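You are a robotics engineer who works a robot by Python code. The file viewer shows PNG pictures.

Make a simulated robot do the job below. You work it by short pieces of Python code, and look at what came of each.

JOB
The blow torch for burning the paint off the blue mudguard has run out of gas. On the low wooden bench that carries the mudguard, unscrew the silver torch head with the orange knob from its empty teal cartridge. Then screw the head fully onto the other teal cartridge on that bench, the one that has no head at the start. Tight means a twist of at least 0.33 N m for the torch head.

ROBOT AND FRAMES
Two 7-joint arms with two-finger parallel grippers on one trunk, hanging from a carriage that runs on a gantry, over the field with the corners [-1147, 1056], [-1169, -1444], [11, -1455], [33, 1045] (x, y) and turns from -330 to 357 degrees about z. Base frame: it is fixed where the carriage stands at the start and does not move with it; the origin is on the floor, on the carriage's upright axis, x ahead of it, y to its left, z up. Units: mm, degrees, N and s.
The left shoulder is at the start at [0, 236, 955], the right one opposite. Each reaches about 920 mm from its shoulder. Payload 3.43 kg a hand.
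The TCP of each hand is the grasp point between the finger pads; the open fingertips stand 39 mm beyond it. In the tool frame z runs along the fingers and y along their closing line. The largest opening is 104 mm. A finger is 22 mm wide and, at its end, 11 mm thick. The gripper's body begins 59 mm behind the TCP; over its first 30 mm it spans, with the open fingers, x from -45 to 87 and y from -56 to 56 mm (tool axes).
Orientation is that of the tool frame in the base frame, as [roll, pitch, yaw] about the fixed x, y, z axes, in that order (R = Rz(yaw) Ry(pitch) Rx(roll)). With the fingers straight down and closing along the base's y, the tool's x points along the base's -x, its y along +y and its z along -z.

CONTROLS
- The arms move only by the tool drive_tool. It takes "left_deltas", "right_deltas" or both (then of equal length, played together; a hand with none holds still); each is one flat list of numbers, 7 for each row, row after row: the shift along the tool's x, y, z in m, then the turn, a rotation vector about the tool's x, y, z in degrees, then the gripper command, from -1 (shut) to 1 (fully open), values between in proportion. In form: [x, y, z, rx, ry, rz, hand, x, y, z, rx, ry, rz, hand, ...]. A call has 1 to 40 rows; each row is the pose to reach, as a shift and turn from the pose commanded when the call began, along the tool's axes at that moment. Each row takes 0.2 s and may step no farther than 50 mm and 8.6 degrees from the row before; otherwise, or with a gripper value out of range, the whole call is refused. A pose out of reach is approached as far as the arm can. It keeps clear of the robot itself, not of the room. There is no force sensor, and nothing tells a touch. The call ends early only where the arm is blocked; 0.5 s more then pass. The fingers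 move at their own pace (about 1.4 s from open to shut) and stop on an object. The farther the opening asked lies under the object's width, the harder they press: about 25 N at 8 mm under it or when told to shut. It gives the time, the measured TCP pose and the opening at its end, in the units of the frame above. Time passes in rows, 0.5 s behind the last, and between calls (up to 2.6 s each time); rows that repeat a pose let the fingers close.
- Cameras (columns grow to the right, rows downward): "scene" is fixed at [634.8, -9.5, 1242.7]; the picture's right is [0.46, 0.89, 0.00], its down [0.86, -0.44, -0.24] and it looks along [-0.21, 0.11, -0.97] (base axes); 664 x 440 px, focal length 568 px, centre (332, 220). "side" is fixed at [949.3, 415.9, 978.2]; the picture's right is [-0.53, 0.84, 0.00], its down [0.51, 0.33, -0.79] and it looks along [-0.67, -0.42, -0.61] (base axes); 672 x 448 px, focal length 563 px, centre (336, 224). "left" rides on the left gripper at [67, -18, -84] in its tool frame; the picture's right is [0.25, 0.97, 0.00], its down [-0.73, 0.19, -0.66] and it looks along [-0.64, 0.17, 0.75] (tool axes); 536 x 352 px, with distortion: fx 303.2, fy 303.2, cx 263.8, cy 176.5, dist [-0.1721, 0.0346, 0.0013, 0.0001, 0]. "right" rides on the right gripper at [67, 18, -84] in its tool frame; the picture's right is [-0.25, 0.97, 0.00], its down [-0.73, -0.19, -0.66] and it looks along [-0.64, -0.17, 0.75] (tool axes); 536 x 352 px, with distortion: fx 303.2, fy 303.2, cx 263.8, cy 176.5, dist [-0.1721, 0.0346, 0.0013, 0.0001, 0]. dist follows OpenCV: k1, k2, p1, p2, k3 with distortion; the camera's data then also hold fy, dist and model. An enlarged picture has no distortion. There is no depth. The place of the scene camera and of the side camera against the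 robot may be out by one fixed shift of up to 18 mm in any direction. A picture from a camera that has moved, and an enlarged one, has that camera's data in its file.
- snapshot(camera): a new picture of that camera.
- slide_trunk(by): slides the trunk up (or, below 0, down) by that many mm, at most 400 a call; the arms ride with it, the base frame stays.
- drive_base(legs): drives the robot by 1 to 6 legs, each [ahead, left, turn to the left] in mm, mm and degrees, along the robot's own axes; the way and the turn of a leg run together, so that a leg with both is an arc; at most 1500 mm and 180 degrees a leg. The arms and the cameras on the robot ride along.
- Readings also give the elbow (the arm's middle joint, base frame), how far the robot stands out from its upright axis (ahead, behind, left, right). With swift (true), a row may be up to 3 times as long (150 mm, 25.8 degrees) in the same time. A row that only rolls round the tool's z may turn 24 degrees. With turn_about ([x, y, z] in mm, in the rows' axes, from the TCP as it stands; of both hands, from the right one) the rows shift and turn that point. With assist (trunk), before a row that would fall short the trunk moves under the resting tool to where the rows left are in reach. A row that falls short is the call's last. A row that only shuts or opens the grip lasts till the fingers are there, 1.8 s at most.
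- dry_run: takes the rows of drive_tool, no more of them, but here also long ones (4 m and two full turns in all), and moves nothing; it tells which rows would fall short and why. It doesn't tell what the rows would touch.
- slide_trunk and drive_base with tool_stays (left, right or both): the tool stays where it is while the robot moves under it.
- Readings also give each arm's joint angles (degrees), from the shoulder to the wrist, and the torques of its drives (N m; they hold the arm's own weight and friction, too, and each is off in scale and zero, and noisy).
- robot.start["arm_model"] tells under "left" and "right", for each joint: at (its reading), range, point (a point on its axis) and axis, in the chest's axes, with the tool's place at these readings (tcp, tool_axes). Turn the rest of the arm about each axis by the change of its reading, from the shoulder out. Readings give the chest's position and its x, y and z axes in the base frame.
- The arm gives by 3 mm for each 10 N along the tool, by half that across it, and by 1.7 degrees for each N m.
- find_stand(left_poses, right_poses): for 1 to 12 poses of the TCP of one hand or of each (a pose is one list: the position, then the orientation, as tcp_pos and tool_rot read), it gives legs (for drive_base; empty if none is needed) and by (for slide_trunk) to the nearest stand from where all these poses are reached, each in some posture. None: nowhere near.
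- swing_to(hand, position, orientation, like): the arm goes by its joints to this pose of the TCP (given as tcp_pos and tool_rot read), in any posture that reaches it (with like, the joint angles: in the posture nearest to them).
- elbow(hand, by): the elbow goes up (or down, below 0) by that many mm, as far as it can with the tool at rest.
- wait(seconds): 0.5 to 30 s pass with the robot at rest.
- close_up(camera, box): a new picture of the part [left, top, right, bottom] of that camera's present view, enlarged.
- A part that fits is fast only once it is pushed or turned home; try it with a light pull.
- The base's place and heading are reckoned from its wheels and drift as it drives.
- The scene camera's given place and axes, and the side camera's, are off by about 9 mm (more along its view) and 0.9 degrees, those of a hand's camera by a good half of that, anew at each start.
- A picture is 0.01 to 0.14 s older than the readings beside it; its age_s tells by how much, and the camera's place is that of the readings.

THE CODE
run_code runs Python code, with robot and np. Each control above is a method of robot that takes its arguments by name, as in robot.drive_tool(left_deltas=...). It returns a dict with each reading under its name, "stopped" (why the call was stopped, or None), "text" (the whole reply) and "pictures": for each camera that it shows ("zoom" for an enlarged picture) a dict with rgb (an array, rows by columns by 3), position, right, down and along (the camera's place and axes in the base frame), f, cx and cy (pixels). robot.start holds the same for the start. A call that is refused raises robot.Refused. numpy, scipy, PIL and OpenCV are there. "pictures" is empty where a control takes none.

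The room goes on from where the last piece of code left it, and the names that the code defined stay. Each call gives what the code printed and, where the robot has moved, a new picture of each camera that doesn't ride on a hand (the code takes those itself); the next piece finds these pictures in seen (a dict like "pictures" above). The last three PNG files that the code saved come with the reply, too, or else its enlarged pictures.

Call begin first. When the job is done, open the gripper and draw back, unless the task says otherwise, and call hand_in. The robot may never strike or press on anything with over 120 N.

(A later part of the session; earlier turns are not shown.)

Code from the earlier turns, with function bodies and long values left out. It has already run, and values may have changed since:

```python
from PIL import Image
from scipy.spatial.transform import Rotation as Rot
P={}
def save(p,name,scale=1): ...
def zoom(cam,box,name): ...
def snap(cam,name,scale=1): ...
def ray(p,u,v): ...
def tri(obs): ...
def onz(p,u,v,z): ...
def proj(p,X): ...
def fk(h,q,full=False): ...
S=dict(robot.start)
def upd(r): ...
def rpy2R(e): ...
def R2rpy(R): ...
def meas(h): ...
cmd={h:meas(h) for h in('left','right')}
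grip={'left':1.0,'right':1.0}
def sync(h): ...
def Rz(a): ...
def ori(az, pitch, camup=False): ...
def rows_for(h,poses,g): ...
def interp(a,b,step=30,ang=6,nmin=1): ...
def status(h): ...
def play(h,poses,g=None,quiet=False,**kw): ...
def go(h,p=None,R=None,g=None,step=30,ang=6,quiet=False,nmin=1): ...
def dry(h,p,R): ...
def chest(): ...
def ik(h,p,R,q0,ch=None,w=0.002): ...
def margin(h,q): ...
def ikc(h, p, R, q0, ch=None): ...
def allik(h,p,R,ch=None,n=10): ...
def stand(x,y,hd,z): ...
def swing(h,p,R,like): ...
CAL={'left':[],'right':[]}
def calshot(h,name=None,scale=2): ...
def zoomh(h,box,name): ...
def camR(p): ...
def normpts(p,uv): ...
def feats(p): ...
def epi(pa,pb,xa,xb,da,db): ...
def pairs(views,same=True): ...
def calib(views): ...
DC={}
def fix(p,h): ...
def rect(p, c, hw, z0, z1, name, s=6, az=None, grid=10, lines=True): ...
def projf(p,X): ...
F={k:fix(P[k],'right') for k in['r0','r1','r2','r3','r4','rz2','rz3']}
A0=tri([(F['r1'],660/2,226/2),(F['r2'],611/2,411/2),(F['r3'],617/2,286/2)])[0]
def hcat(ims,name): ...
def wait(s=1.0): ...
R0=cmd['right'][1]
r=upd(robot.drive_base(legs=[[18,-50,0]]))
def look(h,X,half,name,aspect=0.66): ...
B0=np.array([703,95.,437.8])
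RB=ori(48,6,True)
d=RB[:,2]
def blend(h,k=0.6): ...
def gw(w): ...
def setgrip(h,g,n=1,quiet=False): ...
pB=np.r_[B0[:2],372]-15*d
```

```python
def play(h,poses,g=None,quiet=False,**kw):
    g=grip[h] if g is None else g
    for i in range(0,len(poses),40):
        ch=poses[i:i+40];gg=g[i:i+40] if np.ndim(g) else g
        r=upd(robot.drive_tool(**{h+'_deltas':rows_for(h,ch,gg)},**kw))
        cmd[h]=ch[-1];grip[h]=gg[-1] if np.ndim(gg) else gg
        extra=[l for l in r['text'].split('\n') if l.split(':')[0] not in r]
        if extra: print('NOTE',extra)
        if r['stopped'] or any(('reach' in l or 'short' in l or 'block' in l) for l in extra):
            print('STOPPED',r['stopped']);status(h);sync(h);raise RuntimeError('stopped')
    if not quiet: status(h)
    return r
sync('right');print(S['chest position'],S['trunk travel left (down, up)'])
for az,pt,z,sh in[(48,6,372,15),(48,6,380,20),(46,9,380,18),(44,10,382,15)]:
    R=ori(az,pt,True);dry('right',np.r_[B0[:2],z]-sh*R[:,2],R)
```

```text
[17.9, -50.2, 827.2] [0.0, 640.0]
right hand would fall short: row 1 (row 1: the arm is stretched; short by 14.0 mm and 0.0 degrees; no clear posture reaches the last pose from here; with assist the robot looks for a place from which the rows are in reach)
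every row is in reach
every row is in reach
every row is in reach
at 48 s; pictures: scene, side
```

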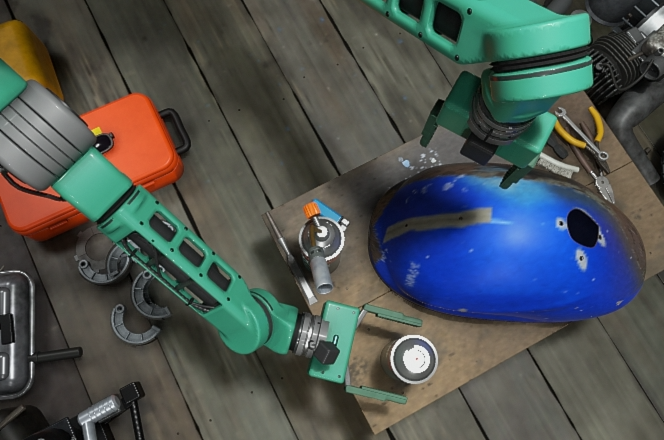

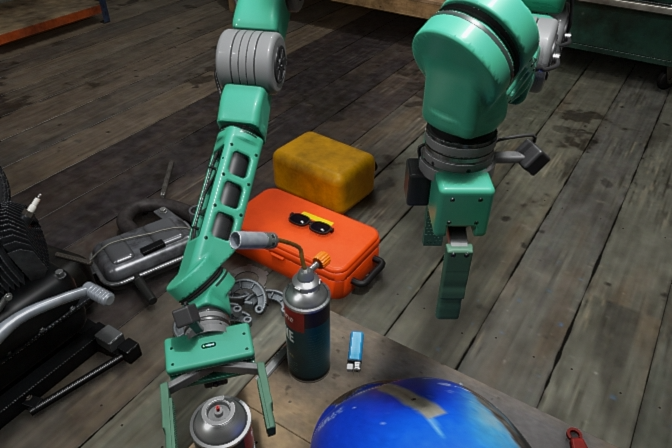

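```python
RB=ori(46,9,True);pB=np.r_[B0[:2],380]-18*RB[:,2]
go('right',pB,RB,step=6,ang=2);wait(.5);blend('right',.7)
go('right',pB,RB)
setgrip('right',gw(76),2,True)
setgrip('right',-1,3);wait(.5);status('right')
gB=(cmd['right'][0].copy(),cmd['right'][1].copy());gBm=meas('right')
snap('right','r8',2)
```

```text
right t 49.3 pos [692.3  81.8 383. ] rot [179.3, -81.0, 46.7] w 104.1 err [ 1.6 -0.4  0.2] [-0.08 -0.08  0.01] 
   q [-22.3, 42.3, 1.0, 20.8, 131.4, -32.6, 57.8] tq [0.79, 34.69, 14.56, 10.02, 0.47, -0.52, -0.05] elbow [241.8, -191.8, 613.1]
right t 51.1 pos [691.3  82.4 382.2] rot [179.1, -81.1, 46.6] w 104.1 err [ 0.6  0.2 -0.6] [-0.02 -0.17 -0.29] 
   q [-22.4, 41.0, 2.0, 21.3, 131.0, -32.3, 58.2] tq [0.87, 34.15, 14.45, 10.39, 0.45, -0.51, -0.04] elbow [244.1, -193.9, 610.1]
right t 53.4 pos [689.9  83.1 382.8] rot [179.7, -80.6, 46.2] w 67.8 err [-0.8  0.9 -0. ] [-0.32  0.24 -0.1 ] 
   q [-22.4, 39.8, 3.9, 21.2, 128.9, -31.6, 60.0] tq [0.8, 35.08, 14.74, 10.03, 0.61, -0.6, 0.03] elbow [244.0, -192.2, 610.9]
right t 53.9 pos [689.8  83.1 382.7] rot [179.7, -80.6, 46.2] w 67.8 err [-0.9  0.9 -0.1] [-0.32  0.24 -0.1 ] 
   q [-22.4, 39.9, 3.8, 21.2, 129.0, -31.6, 60.0] tq [0.54, 34.89, 15.4, 10.26, 0.5, -0.54, 0.1] elbow [244.0, -192.2, 610.9]
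at 54 s; pictures: scene, side, r8.png
```

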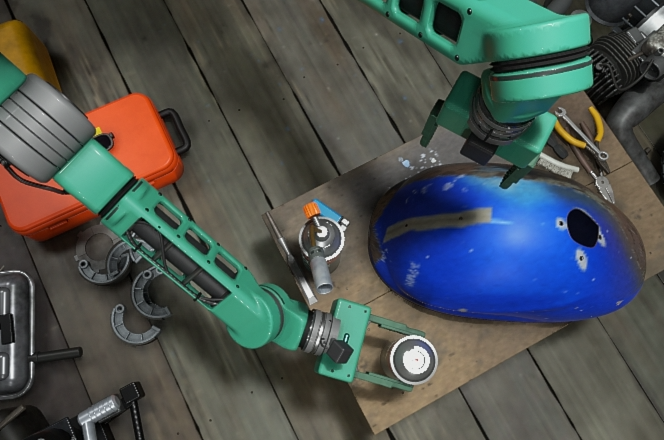

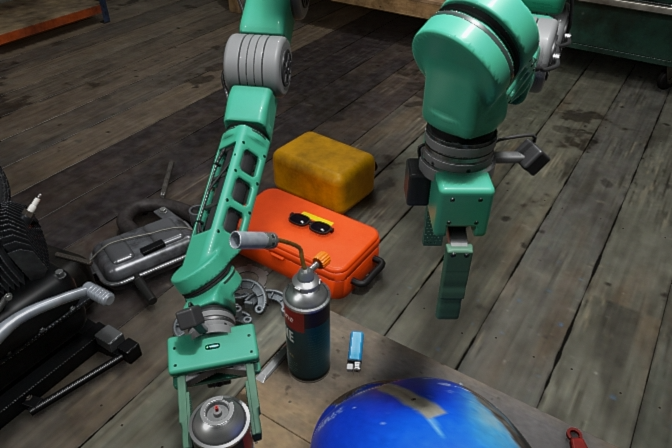

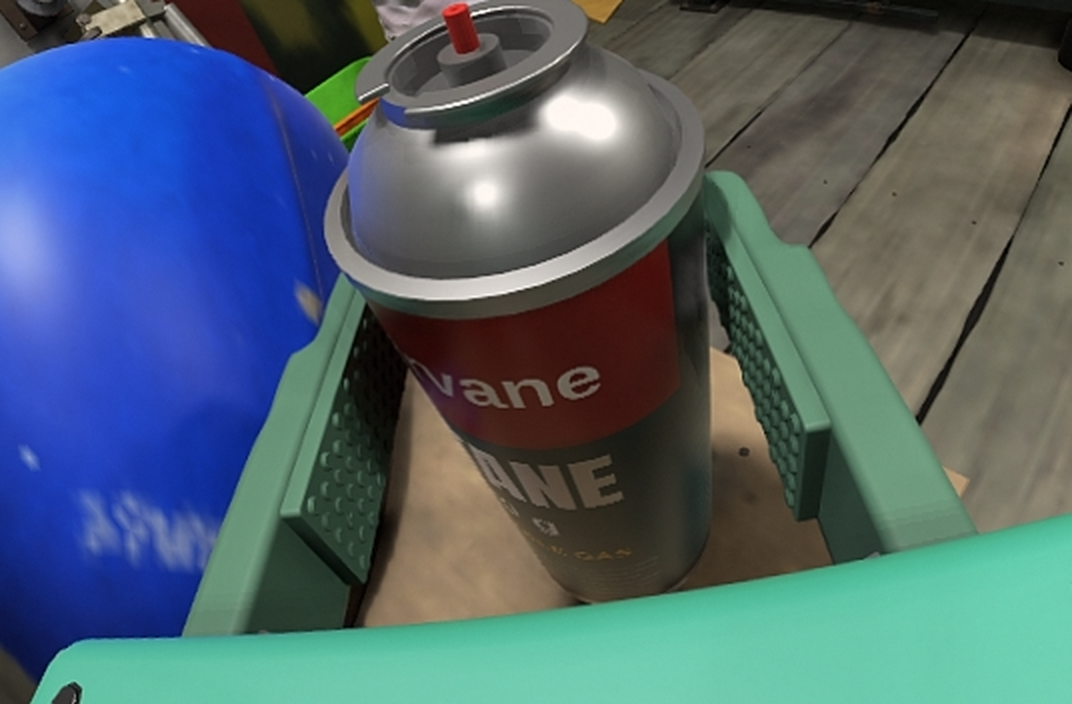

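```python
def toolpt(h,p,pose,u,v,y):
    o,dd=ray(fix(p,h) if h in DC else p,u,v);pp,R=pose;o=R.T@(o-pp);dd=R.T@dd
    return (o+dd*(y-o[1])/dd[1]).round(1)
m=meas('right');p7,m7=CAL['right'][-1]
print('open',[toolpt('right',p7,m7,u/2,v/2,y) for u,v,y in[(767,149,52),(770,228,52),(925,364,52),(901,459,52),(318,255,-52),(355,320,-52),(215,492,-52),(278,557,-52)]])
print('68',[toolpt('right',P['r8'],m,u/2,v/2,y) for u,v,y in[(706,175,34),(806,435,34),(798,519,34),(301,517,-34),(362,583,-34)]])
def about(pose,c0,c1,ang,dz=0):
    p,R=pose;c0=np.r_[c0[:2],0];c1=np.r_[c1[:2],0]
    return (c1+Rz(ang)@(p-c0)+[0,0,dz],Rz(ang)@R)
B1=np.array([602,52.])
go('right',*about(gB,B0,B0,0,12),step=4)
ps=[about(gB,B0,B0[:2]+(B1-B0[:2])*t,14*min(1,1.3*t),12) for t in (1-np.cos(np.linspace(0,np.pi,15)[1:]))/2]
play('right',ps);wait(.5);snap('right','r9',2)
```

```text
open [array([13.6, 52. , 33.7]), array([-5.3, 52. , 33.2]), array([ 13.4,  52. , -31.5]), array([ -5.7,  52. , -31.6]), array([ 10. , -52. ,  40.6]), array([-11.2, -52. ,  41.1]), array([  8.8, -52. , -27.9]), array([-11. , -52. , -28.2])]
68 [array([21.6, 34. , 10.2]), array([ 12.2,  34. , -39.6]), array([ -5.8,  34. , -39.9]), array([  9.3, -34. , -37.4]), array([-10.6, -34. , -37.5])]
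right t 55.1 pos [689.1  83.2 393.3] rot [179.1, -80.8, 46.8] w 67.8 err [-1.6  1.  -1.5] [-0.24  0.03 -0.09] 
   q [-22.5, 34.7, 10.7, 22.4, 124.0, -30.0, 64.6] tq [0.77, 38.06, 16.84, 12.16, 0.74, -0.74, -0.05] elbow [236.6, -196.3, 608.2]
right t 58.5 pos [589.9  37.  393.9] rot [-179.8, -80.8, 60.0] w 67.8 err [-3.2  0.4 -0.9] [-0.16  0.13  0.2 ] 
   q [-16.6, 0.6, 39.8, 34.1, 106.1, -49.9, 90.3] tq [0.54, 28.64, 16.88, 11.95, 1.19, 0.03, -0.03] elbow [145.4, -246.8, 566.7]
at 59 s; pictures: scene, side, r9.png
```

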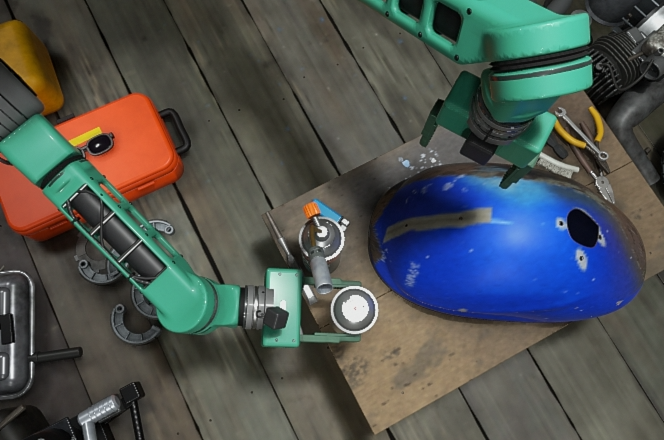

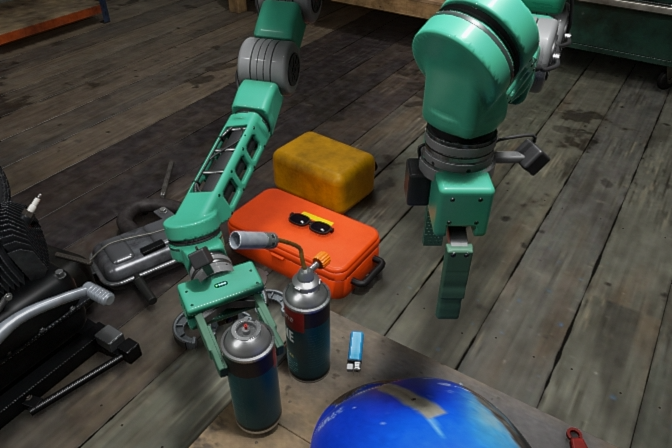

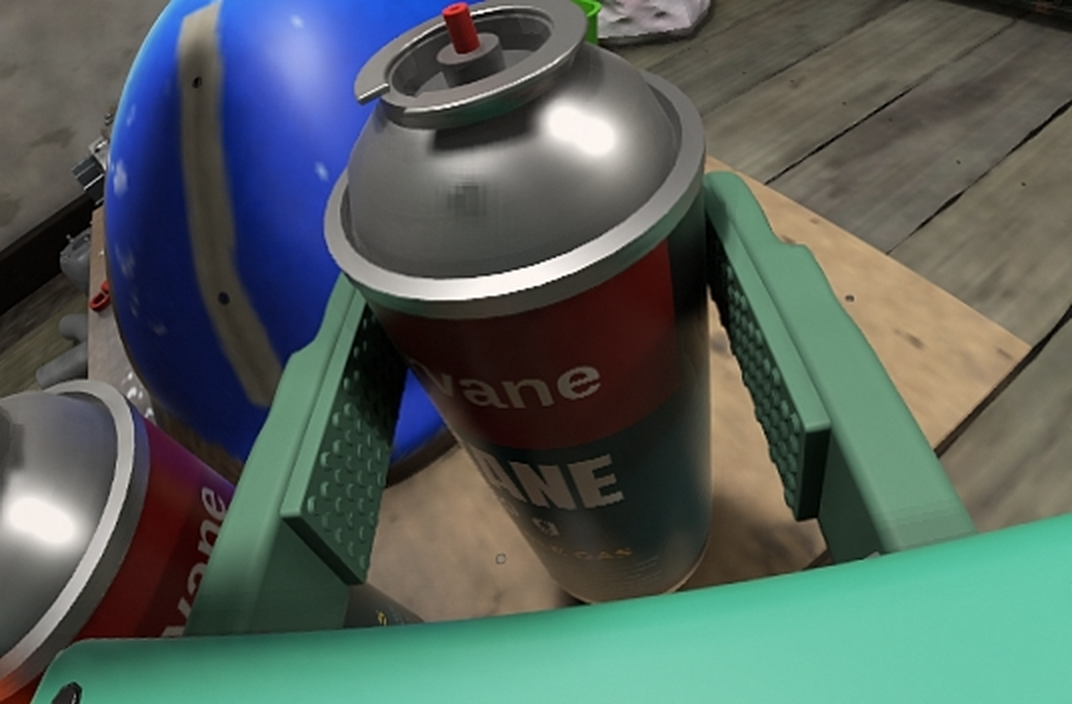

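```python
go('right',*about(gB,B0,B1,14,0),step=2.5);wait(.5);status('right')
setgrip('right',gw(72),2,True);setgrip('right',gw(88),2)
p,R=cmd['right'];go('right',p-R[:,2]*[1,1,0]*75,R,step=15);wait(.5);blend('right');calshot('right','r9')
go('right',[500,-70,410],ori(62,8,True),g=1);wait(.5);blend('right');calshot('right','r10')
```

```text
right t 60.4 pos [591.4  36.2 381.2] rot [-179.9, -80.8, 60.1] w 67.8 err [-1.7 -0.4 -1.6] [-0.17  0.11  0.2 ] 
   q [-16.6, 2.7, 37.2, 32.9, 108.0, -50.1, 87.8] tq [0.76, 27.87, 16.97, 12.19, 1.1, -0.02, 0.04] elbow [148.2, -247.5, 567.5]
right t 60.9 pos [591.4  36.2 381.3] rot [-179.9, -80.8, 60.0] w 67.8 err [-1.7 -0.4 -1.5] [-0.17  0.11  0.1 ] 
   q [-16.6, 2.7, 37.2, 32.9, 108.0, -50.0, 87.8] tq [0.73, 28.34, 16.63, 12.2, 1.17, -0.05, 0.0] elbow [148.2, -247.5, 567.5]
right t 62.9 pos [591.8  37.7 383. ] rot [-179.9, -80.8, 60.1] w 87.7 err [-1.3  1.1  0.2] [-0.17  0.11  0.2 ] 
   q [-16.6, 2.8, 37.2, 32.9, 107.9, -50.0, 87.9] tq [0.82, 25.13, 14.92, 10.46, 0.74, -0.02, -0.01] elbow [153.7, -246.9, 567.3]
right t 64.4 pos [556.  -26.4 384.1] rot [179.8, -80.8, 60.3] w 87.7 err [-0.1  1.1  1.3] [-0.19  0.07  0.1 ] 
   q [-10.0, -12.2, 44.9, 42.2, 106.0, -57.4, 93.3] tq [0.24, 20.88, 13.98, 10.15, 0.91, 0.0, -0.05] elbow [99.7, -272.4, 552.0]
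right t 66.2 pos [499.6 -69.2 410.6] rot [179.9, -82.0, 62.0] w 103.8 err [-0.4  0.8  0.6] [-0.01 -0.01 -0.1 ] 
   q [-4.3, -29.1, 52.6, 54.9, 106.1, -66.6, 99.6] tq [1.09, 15.18, 13.01, 10.36, 1.0, 0.08, -0.05] elbow [35.7, -282.0, 549.4]
at 67 s; pictures: scene, side, r9.png, r10.png
```

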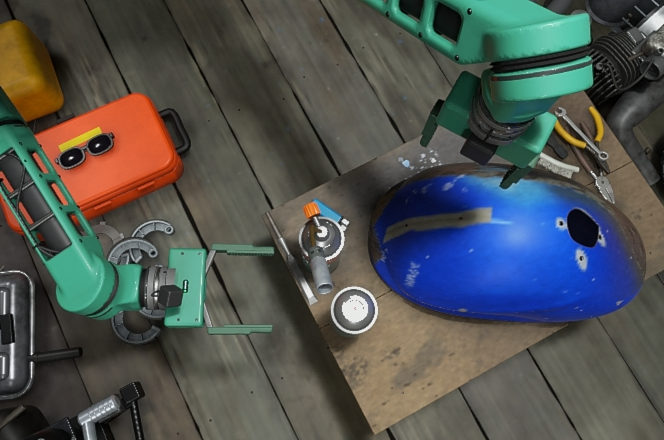

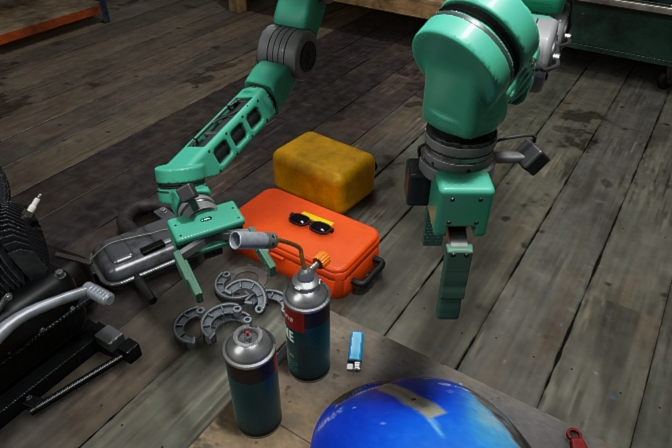

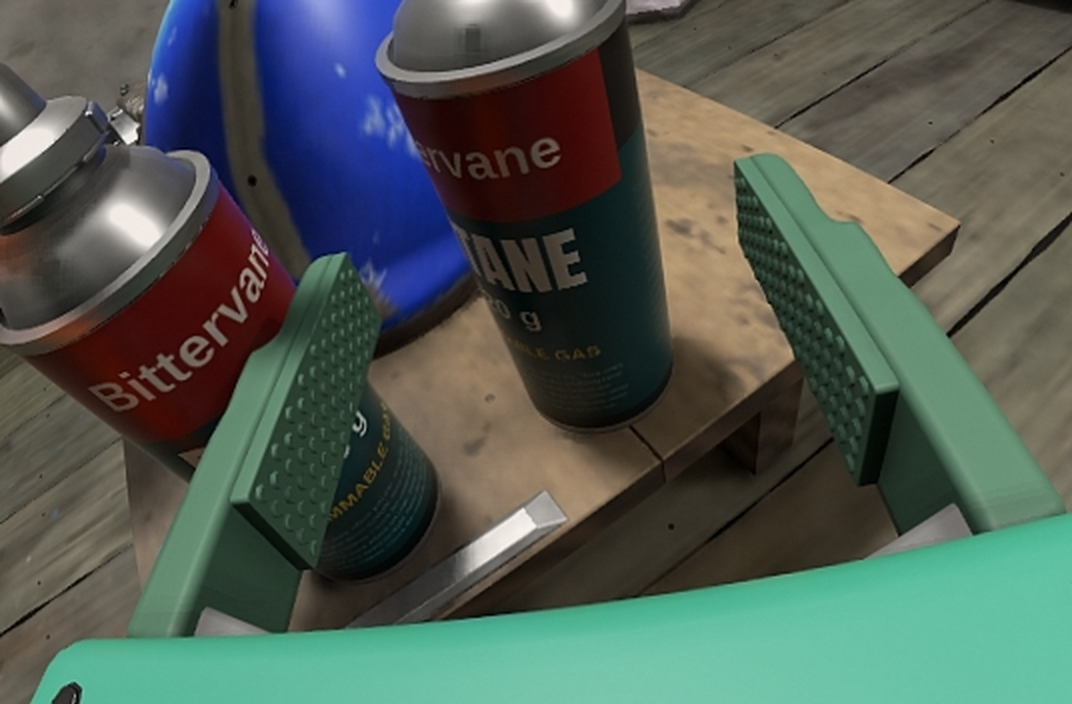

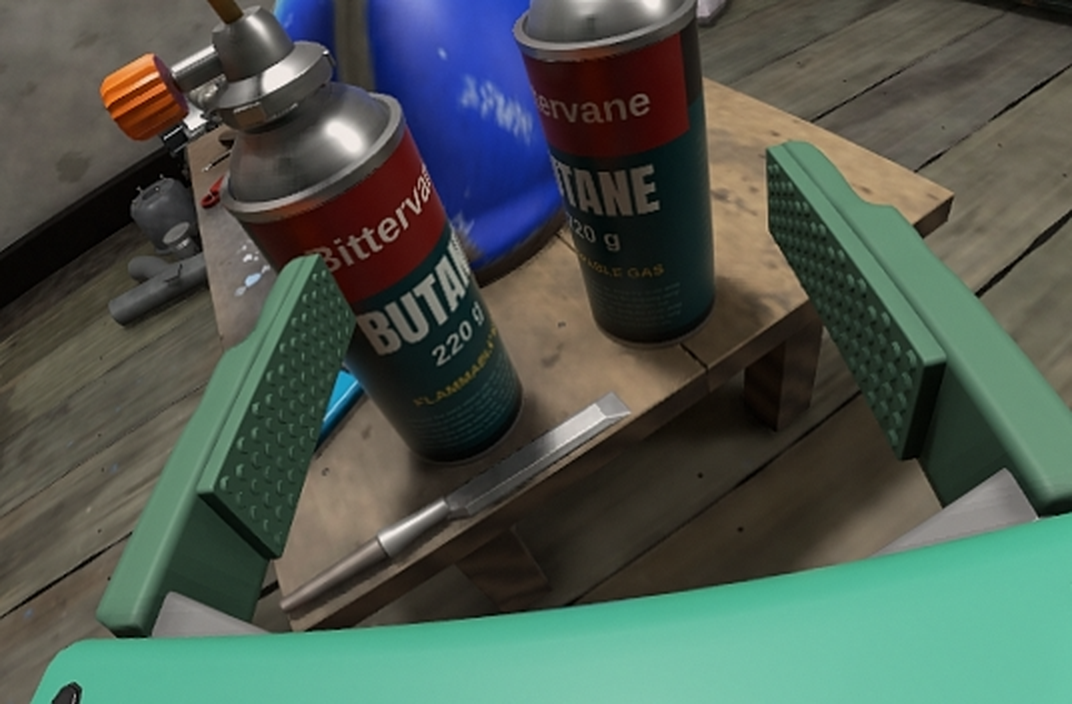

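```python
CAL['left']=[]
sync('left')
for i,(p,az,pt) in enumerate([([500,200,640],-58,90),([450,130,650],-20,95),([440,40,650],15,100),([470,90,640],-40,105),([520,130,640],-95,100),([560,110,635],-140,98),([570,70,635],-190,95),([520,20,635],-225,95)]):
    go('left',p,ori(az,pt),quiet=True);wait(.6);blend('left',.4);calshot('left','l%d'%i,1);print(S['left_joint angles'])
hcat([Image.open('l%d.png'%i) for i in(0,1,2)],'o1');hcat([Image.open('l%d.png'%i) for i in(3,4,5)],'o2');hcat([Image.open('l%d.png'%i) for i in(6,7)],'o3')
```

```text
[4.5, -8.5, 96.3, 30.2, 106.3, 163.3, 43.8]
[4.4, -8.9, 96.1, 30.8, 106.0, 163.6, 44.7]
[4.1, -9.0, 96.0, 31.1, 105.7, 164.0, 45.7]
[-2.8, -16.1, 96.2, 39.9, 96.3, 160.8, 23.9]
[-3.7, -9.4, 89.8, 41.8, 109.1, 151.4, -3.3]
[-7.1, -1.8, 87.2, 34.8, 118.7, 144.9, -27.3]
[-10.5, 5.1, 87.1, 25.4, 123.2, 144.9, -65.8]
[-16.2, -5.1, 90.1, 35.9, 116.7, 155.8, -99.6]
at 82 s; pictures: scene, side, o1.png, o2.png, o3.png
```

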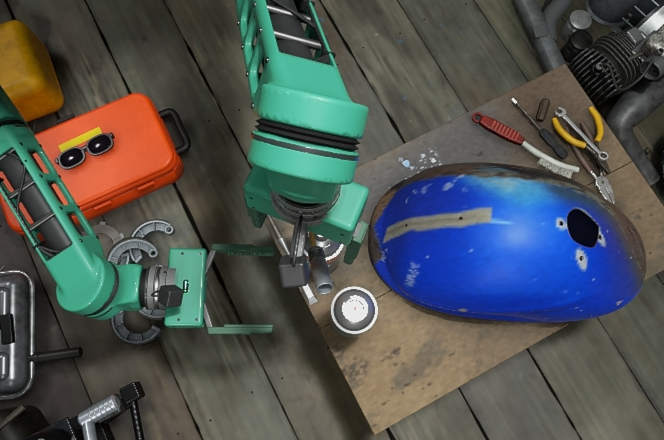

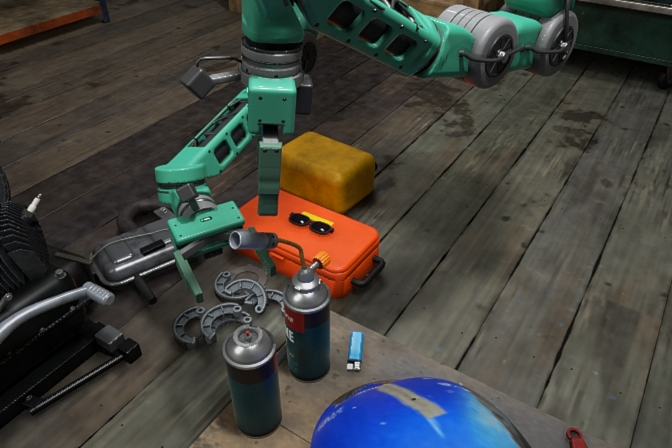

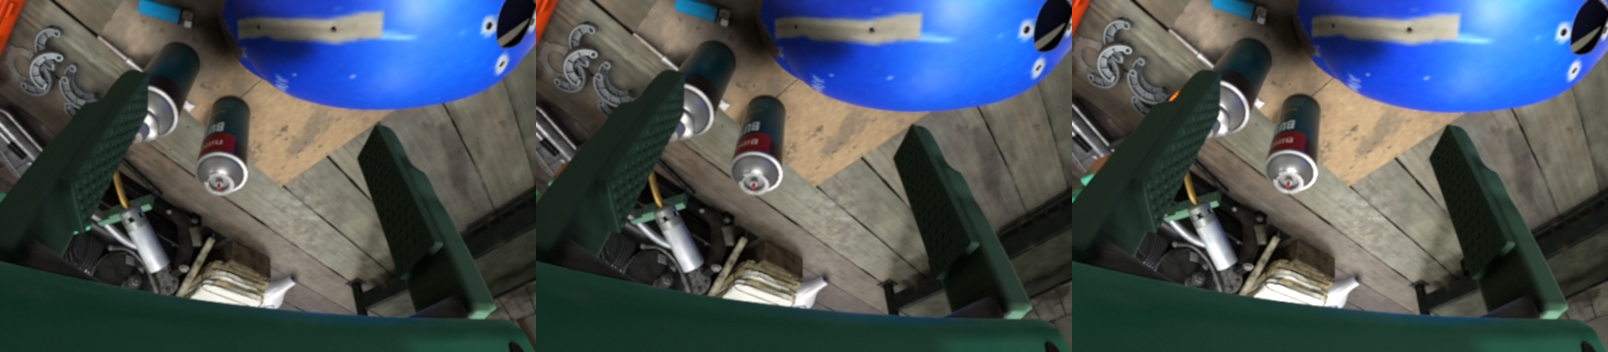

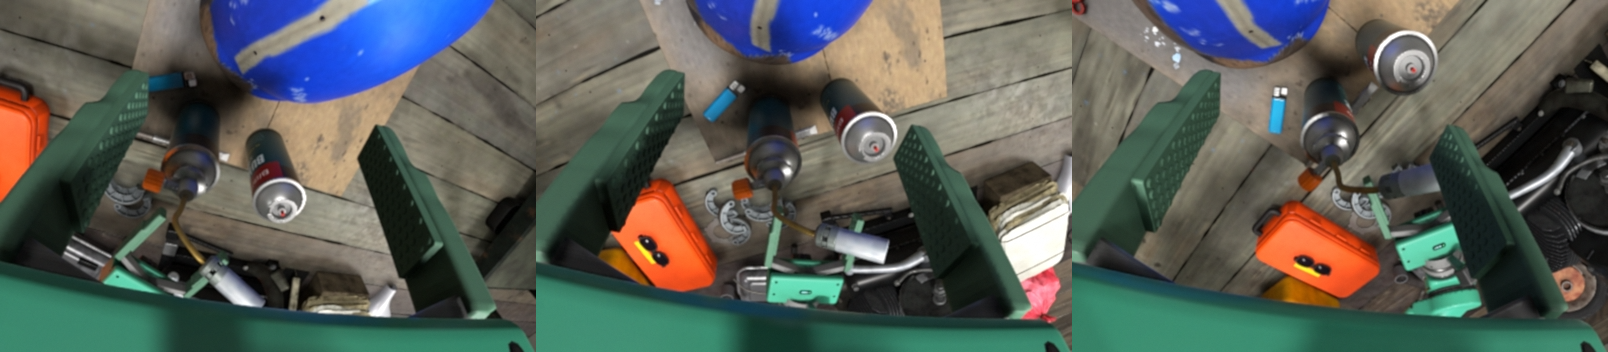

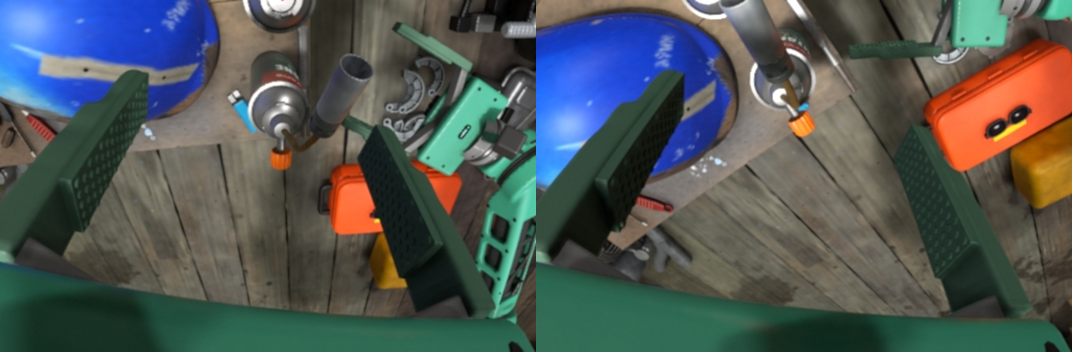

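```python
status('left')
print([k for k in S])
def play(h,poses,g=None,quiet=False,tol=6,**kw):
    g=grip[h] if g is None else g
    for i in range(0,len(poses),40):
        ch=poses[i:i+40];gg=g[i:i+40] if np.ndim(g) else g
        r=upd(robot.drive_tool(**{h+'_deltas':rows_for(h,ch,gg)},**kw))
        cmd[h]=ch[-1];grip[h]=gg[-1] if np.ndim(gg) else gg
        extra=[l for l in r['text'].split('\n') if l.split(':')[0] not in robot.start]
        if extra: print('NOTE',extra)
        if r['stopped'] or any(('reach' in l or 'short' in l or 'block' in l) for l in extra) or np.linalg.norm(meas(h)[0]-cmd[h][0])>tol:
            print('STOPPED',r['stopped']);status(h);sync(h);raise RuntimeError('stopped')
    if not quiet: status(h)
    return r
sync('left')
print(np.array([m[0] for _,m in CAL['left']]))
DC['left']=calib([v for v,_ in CAL['left'][2:]])
```

```text
left t 82.1 pos [506.5  32.3 635.1] rot [-179.7, -6.0, -50.8] w 104.1 err [-8.1  7.4  0.1] [-0.33 -0.54 -3.46] 
   q [-16.2, -5.1, 90.1, 35.9, 116.7, 155.8, -99.6] tq [0.34, 17.35, 17.39, 9.26, 0.44, -0.13, 0.04] elbow [163.0, 144.3, 689.0]
['stopped', 'text', 'clock', 'left_tcp_pos', 'left_tool_rot', 'left_grip_width', 'left_joint angles', 'left_joint torques', 'left_elbow', 'right_tcp_pos', 'right_tool_rot', 'right_grip_width', 'right_joint angles', 'right_joint torques', 'right_elbow', 'trunk travel left (down, up)', 'robot x, y, heading', 'stands out', 'chest position', 'chest axes', 'pictures', 'arm_model', "left joints allow a turn about the tool's z of", 'taken', 'right hand out of reach, approached as far as the arm can', "right joints allow a turn about the tool's z of", '3.09 times; it has an f, cx and cy of its own', '1.57 times; it has an f, cx and cy of its own', '5.32 times; it has an f, cx and cy of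 its own', '4.34 times; it has an f, cx and cy of its own', '3.35 times; it has an f, cx and cy of its own', '3.34 times; it has an f, cx and cy of its own', '2.93 times; it has an f, cx and cy of its own', 'left hand out of reach, approached as far as the arm can']
[[506.1 224.5 624.9]
 [503.2 222.5 623.9]
 [505.3 220.1 624.2]
 [493.2 203.2 624.1]
 [525.6 180.2 631.5]
 [552.3 132.  631.6]
 [557.1  82.1 634.5]
 [506.5  32.3 635.1]]
13 887
med 0.2499993494585876 0.11012265895146027 
 [ 1.21 -1.42 -2.09 -0.26 -0.34  0.56] [0.83 1.5  3.19 0.05 0.19 0.27]
[[ 0.08 -0.07  0.07 -0.03 -0.04 -0.03]
 [ 0.06  0.   -0.23  0.03 -0.02  0.03]
 [-0.08  0.19  0.39  0.05 -0.    0.04]
 [ 0.02 -0.05 -0.42 -0.07  0.07 -0.01]
 [-0.11  0.05  0.39  0.07 -0.01 -0.06]
 [ 0.02 -0.12 -0.21 -0.06 -0.    0.03]]
at 82 s; pictures: none, as the robot has not moved
```

```python
for i,(p,az,pt) in enumerate([([520,60,622],-170,93),([500,120,618],-110,92),([470,110,615],-70,88),([440,90,612],-31,85)]):
    go('left',p,ori(az,pt),quiet=True);wait(.6);blend('left',.5);calshot('left','l%d'%i,1);print(S['left_joint angles'])
A0=np.array([483.6,60,457.6])
for i,(az,dist) in enumerate([(90,125),(35,125),(62,95)]):
    R=ori(az,6,True)
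    if i==1: go('right',np.r_[A0[:2],425]-135*ori(62,0)[:,2],ori(62,6,True),quiet=True)
    go('right',np.r_[A0[:2],418]-dist*R[:,2],R,quiet=True);wait(.6);blend('right',.5);calshot('right');look('right',A0-[0,0,35],75,'a%d'%i);print(S['right_joint angles'])
hcat([rect(F['a%d'%i],A0,40,385,460,None,s=6) for i in range(3)],'o1')
```

```text
NOTE ["left joints allow a turn about the tool's z of: [130.0, -220.0]"]
[-14.5, -1.5, 84.1, 36.7, 109.6, 158.2, -45.0]
NOTE ["left joints allow a turn about the tool's z of: [180.0, -160.0]"]
[-8.9, -10.2, 91.6, 37.3, 102.3, 165.0, 2.5]
NOTE ['left hand out of reach, approached as far as the arm can: row 4 (row 4: joint 3, 6 at its end (1 is at the shoulder); short by 6.0 mm and 6.0 degrees)', "left joints allow a turn about the tool's z of: [190.0, -150.0]"]
STOPPED None
left t 89.6 pos [488.7 116.1 613.6] rot [179.3, -0.4, 87.3] w 104.1 err [18.7  6.1 -1.4] [  2.49  -0.33 -22.69] 
   q [-8.7, -14.4, 93.5, 39.8, 104.2, 165.0, 20.4] tq [0.82, 15.5, 17.84, 9.24, 0.45, -0.07, -0.05] elbow [140.0, 167.2, 678.6]
Traceback (most recent call last):
  File "code25", line 2, in <module>
    go('left',p,ori(az,pt),quiet=True);wait(.6);blend('left',.5);calshot('left','l%d'%i,1);print(S['left_joint angles'])
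    ~~^^^^^^^^^^^^^^^^^^^^^^^^^^^^^^^^
  File "code4", line 45, in go
    return play(h,interp(cmd[h],(p,R),step,ang,nmin),g,quiet)
  File "code24", line 12, in play
    print('STOPPED',r['stopped']);status(h);sync(h);raise RuntimeError('stopped')
                                                    ^^^^^^^^^^^^^^^^^^^^^^^^^^^^^
RuntimeError: stopped
at 90 s; pictures: scene, side, l0.png, l1.png
```

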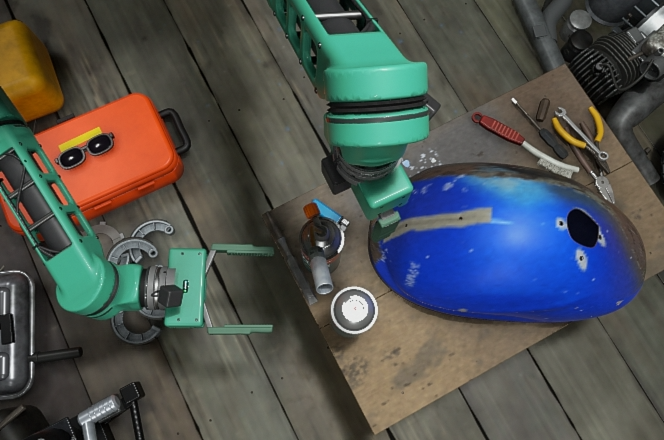

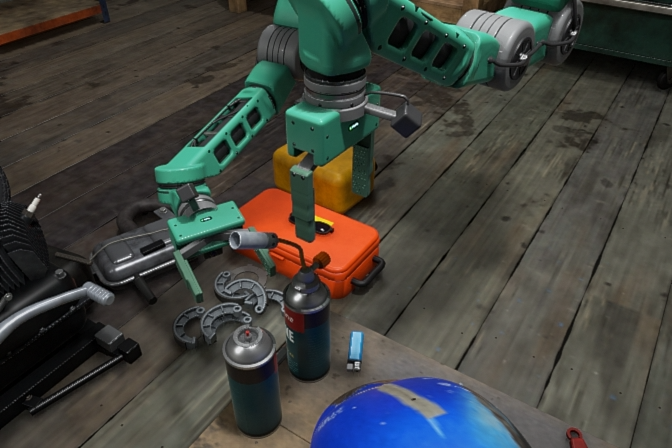

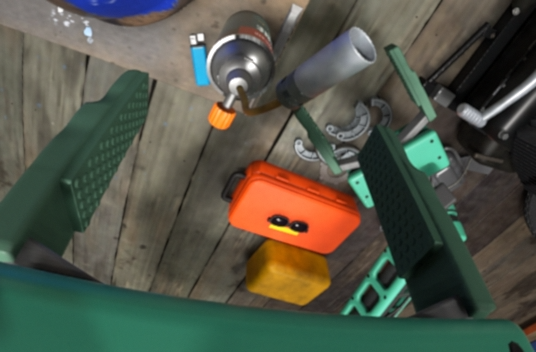

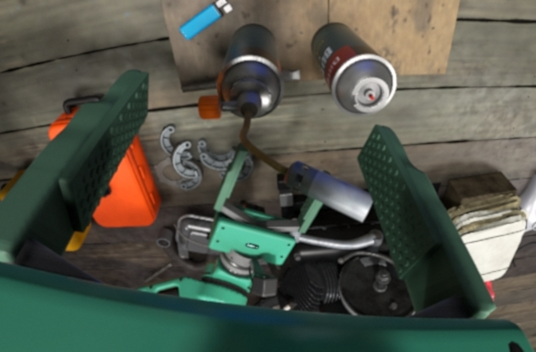

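```python
r=upd(robot.slide_trunk(by=45,tool_stays='both'));print(r['text']);wait(.5);sync('left');sync('right')
for i,(p,az,pt) in enumerate([([480,130,600],-65,88),([440,100,600],-31,85)]):
    go('left',p,ori(az,pt),quiet=True);wait(.6);blend('left',.5);calshot('left','l%d'%i,1);print(S['left_joint angles'])
A0=np.array([483.6,60,457.6])
for i,(az,dist) in enumerate([(90,125),(35,125),(62,95)]):
    R=ori(az,6,True)
    if i==1: go('right',np.r_[A0[:2],425]-135*ori(62,0)[:,2],ori(62,6,True),quiet=True)
    go('right',np.r_[A0[:2],418]-dist*R[:,2],R,quiet=True);wait(.6);blend('right',.5);calshot('right');look('right',A0-[0,0,35],75,'a%d'%i);print(S['right_joint angles'])
hcat([rect(F['a%d'%i],A0,40,385,460,None,s=6) for i in range(3)],'o1')
```

```text
clock: 91.2
left_tcp_pos: [489.1, 115.5, 614.0]
left_tool_rot: [179.2, -0.5, 87.0]
left_grip_width: 104.1
left_joint angles: [-8.7, -15.9, 88.7, 44.3, 110.6, 158.1, 26.6]
left_joint torques: [0.16, 15.48, 17.85, 9.27, 0.24, -0.1, -0.01]
left_elbow: [139.0, 167.8, 689.0]
right_tcp_pos: [499.2, -70.1, 408.7]
right_tool_rot: [180.0, -82.1, 61.7]
right_grip_width: 103.8
right_joint angles: [-4.4, -26.2, 52.0, 47.5, 109.6, -66.6, 93.3]
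right_joint torques: [0.61, 14.94, 13.82, 10.63, 0.85, 0.12, 0.03]
right_elbow: [50.7, -281.6, 582.7]
trunk travel left (down, up): [-45.0, 595.0]
robot x, y, heading: [18.5, -50.2, -0.1]
stands out: [556.0, 145.0, 317.0, 312.0]
chest position: [17.3, -51.1, 857.5]
chest axes: [[1.0, 0.0002, 0.0001], [-0.0002, 1.0, 0.0], [-0.0001, 0.0, 1.0]]
NOTE ["left joints allow a turn about the tool's z of: [230.0, -120.0]"]
[-6.0, -18.3, 83.2, 52.8, 111.4, 160.1, 51.3]
NOTE ["left joints allow a turn about the tool's z of: [270.0, -80.0]"]
[-10.7, -29.8, 82.0, 68.8, 114.1, 156.9, 92.8]
NOTE ["right joints allow a turn about the tool's z of: [70.0, -280.0]"]
[-1.1, -5.1, 45.0, 33.1, 118.0, -105.9, 106.5]
NOTE ["right joints allow a turn about the tool's z of: [90.0, -270.0]"]
NOTE ['right hand out of reach, approached as far as the arm can: row 5 (row 5: joint 5 at its end (1 is at the shoulder); short by 5.0 mm and 2.0 degrees)', "right joints allow a turn about the tool's z of: [150.0, -210.0]"]
STOPPED None
right t 101.2 pos [384.6 -16.6 431.4] rot [178.9, -83.6, 38.5] w 103.8 err [ 2.8 -5.3  0.3] [-0.33  0.25  2.41] 
   q [-35.3, -41.0, 24.0, 94.4, 163.3, -7.6, 20.1] tq [1.17, 5.16, 9.88, 10.75, 0.02, -0.96, 0.04] elbow [-76.3, -354.6, 575.5]
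Traceback (most recent call last):
  File "code26", line 8, in <module>
    go('right',np.r_[A0[:2],418]-dist*R[:,2],R,quiet=True);wait(.6);blend('right',.5);calshot('right');look('right',A0-[0,0,35],75,'a%d'%i);print(S['right_joint angles'])
    ~~^^^^^^^^^^^^^^^^^^^^^^^^^^^^^^^^^^^^^^^^^^^^^^^^^^^^
  File "code4", line 45, in go
    return play(h,interp(cmd[h],(p,R),step,ang,nmin),g,quiet)
  File "code24", line 12, in play
    print('STOPPED',r['stopped']);status(h);sync(h);raise RuntimeError('stopped')
                                                    ^^^^^^^^^^^^^^^^^^^^^^^^^^^^^
RuntimeError: stopped
at 101 s; pictures: scene, side, l0.png, l1.png, a0.png
```

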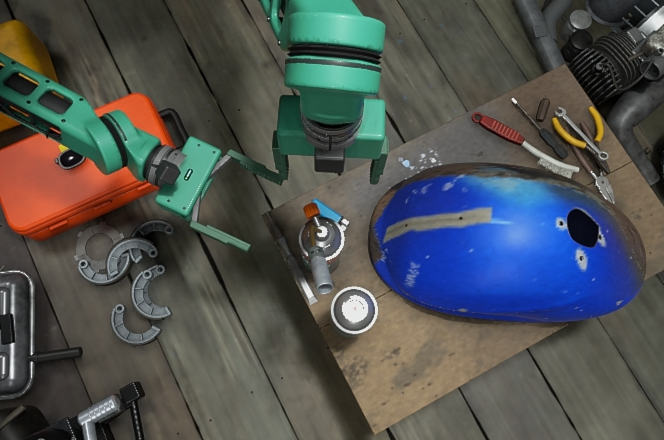

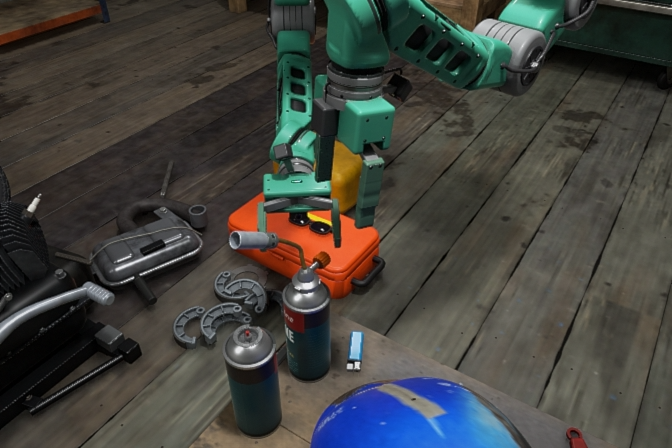

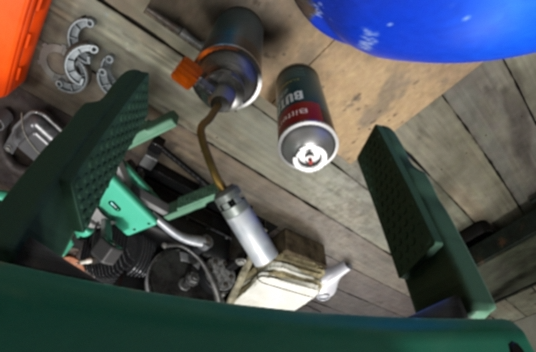

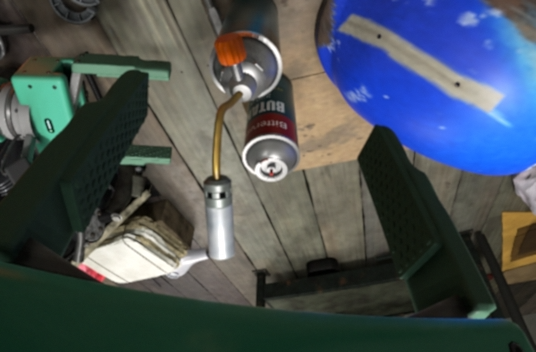

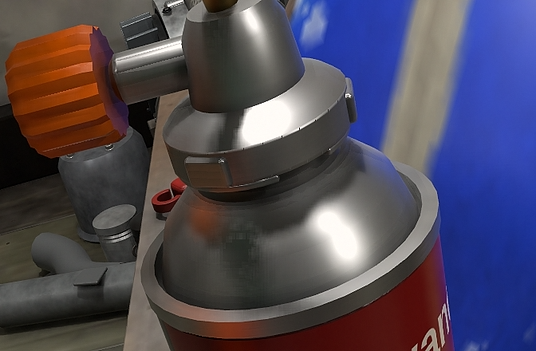

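```python
wait(.5);sync('right');calshot('right');look('right',A0-[0,0,35],75,'a1')
R=ori(50,6,True);go('right',np.r_[A0[:2],418]-115*R[:,2],R,ang=2,quiet=True)
R=ori(65,4,True);go('right',np.r_[A0[:2],412]-95*R[:,2],R,ang=3);wait(.6);blend('right',.5);calshot('right');look('right',A0-[0,0,35],75,'a2')
hcat([rect(F['a%d'%i],A0,40,385,460,None,s=6) for i in range(3)],'o1')
d2=calib([v for v,_ in CAL['right']]);print(DC)
d3=calib([v for v,_ in CAL['left'][2:]])
```

```text
NOTE ["right joints allow a turn about the tool's z of: [110.0, -260.0]"]
NOTE ["right joints allow a turn about the tool's z of: [90.0, -260.0]"]
right t 105.1 pos [442.9 -23.3 419.5] rot [-177.4, -86.1, 62.5] w 103.8 err [-0.6  2.6  0.9] [0.17 0.12 0.09] 
   q [-11.5, -31.2, 44.5, 60.3, 114.3, -63.1, 89.9] tq [1.18, 13.15, 11.97, 10.06, 0.91, 0.01, -0.05] elbow [7.5, -287.1, 578.2]
36 2872
med 0.6559272833992663 0.14319156752778106 
 [-2.5  -3.25 -1.87 -0.4  -0.25  0.19] [0.82 2.05 2.34 0.08 0.08 0.07]
[[ 0.36 -0.16  0.16  0.01  0.11 -0.05]
 [ 0.02 -0.47 -0.38  0.    0.02  0.02]
 [ 0.36 -0.01  0.1   0.07 -0.03 -0.01]
 [-0.25  0.76 -0.13 -0.05 -0.02  0.06]
 [ 0.12  0.05 -0.25 -0.03  0.   -0.02]
 [-0.02 -0.64 -0.06  0.01 -0.04  0.02]
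 [-0.21  0.53  0.22  0.04  0.05 -0.  ]
 [-0.09 -0.12 -0.05  0.   -0.06 -0.05]
 [-0.3   0.04  0.4  -0.07 -0.04  0.04]]
{'right': array([-3.36569836, -2.11898291, -1.87875363, -0.37242197, -0.14266332,
        0.16185027]), 'left': array([ 1.21133645, -1.42352976, -2.08988197, -0.26201063, -0.33713505,
        0.56477645])}
43 2832
med 0.32674951156892285 0.10713853832744932 
 [ 0.18 -0.69 -3.07 -0.29 -0.1   0.21] [0.35 1.   1.13 0.03 0.09 0.11]
[[ 0.02  0.04 -0.13  0.   -0.04 -0.04]
 [ 0.31  0.25 -0.31  0.07 -0.06 -0.01]
 [ 0.08  0.21  0.45  0.05 -0.01  0.01]
 [-0.03  0.04 -0.66 -0.08  0.07 -0.02]
 [-0.18  0.3   0.35  0.04 -0.02 -0.03]
 [ 0.01  0.11 -0.5  -0.08 -0.03  0.05]
 [ 0.04 -0.29  0.22  0.02  0.03  0.02]
 [-0.2  -0.67  0.19  0.03  0.04  0.  ]
 [-0.22  0.62  0.5  -0.06  0.01  0.03]
 [ 0.17 -0.61 -0.11 -0.    0.02 -0.02]]
at 106 s; pictures: scene, side, a1.png, a2.png, o1.png
```

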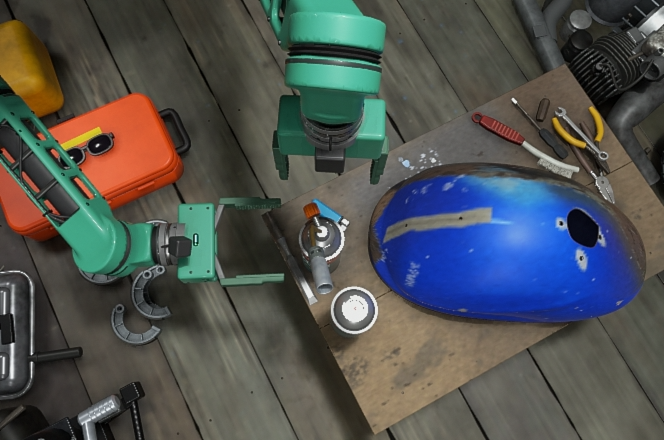

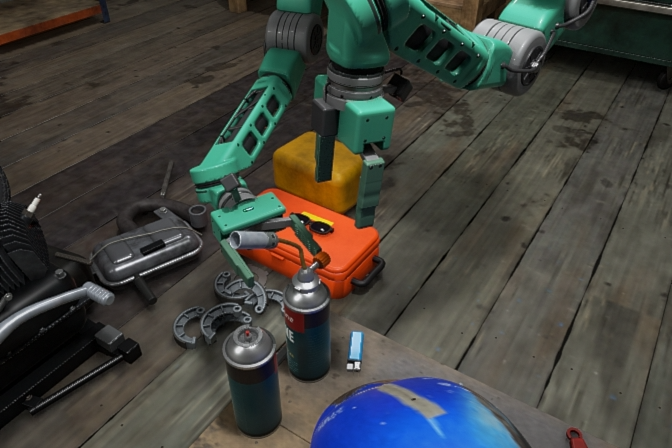

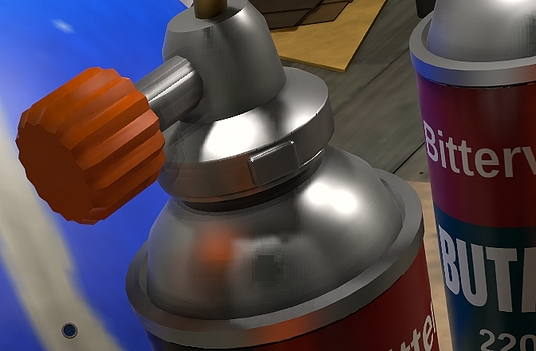

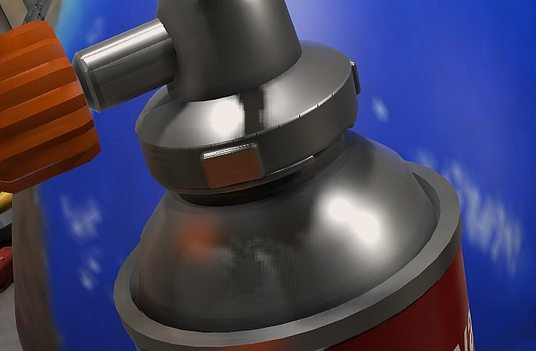

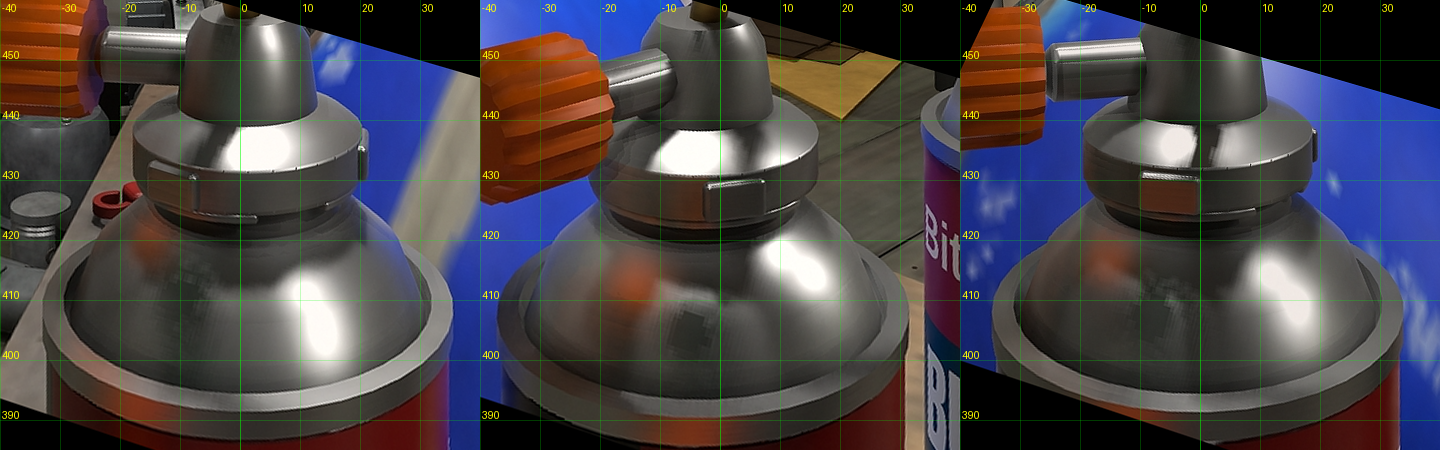

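```python
DC['left']=d3
snap('left','lw104',2);zoom('side',[280,60,430,240],'s104')
setgrip('left',gw(39),2);wait(.5)
snap('left','lw39',2);zoom('side',[280,60,430,240],'s39');m39=meas('left');print(S['left_grip_width'])
hcat([Image.open('s104.png'),Image.open('s39.png')],'o1');save(P['lw104'],'lw104',2);save(P['lw39'],'lw39',2)
```

```text
NOTE ["left joints allow a turn about the tool's z of: [270.0, -80.0]"]
left t 107.5 pos [439.4  99.9 599.2] rot [179.9, 5.1, 149.2] w 38.8 err [-0.3 -0.1 -0.2] [ 0.02 -0.07  0.2 ] 
   q [-10.7, -29.7, 81.7, 68.9, 114.1, 156.9, 93.0] tq [0.23, 12.56, 16.9, 9.48, 0.4, -0.12, 0.04] elbow [83.4, 171.2, 653.1]
38.8
at 108 s; pictures: scene, side, o1.png, lw104.png, lw39.png
```

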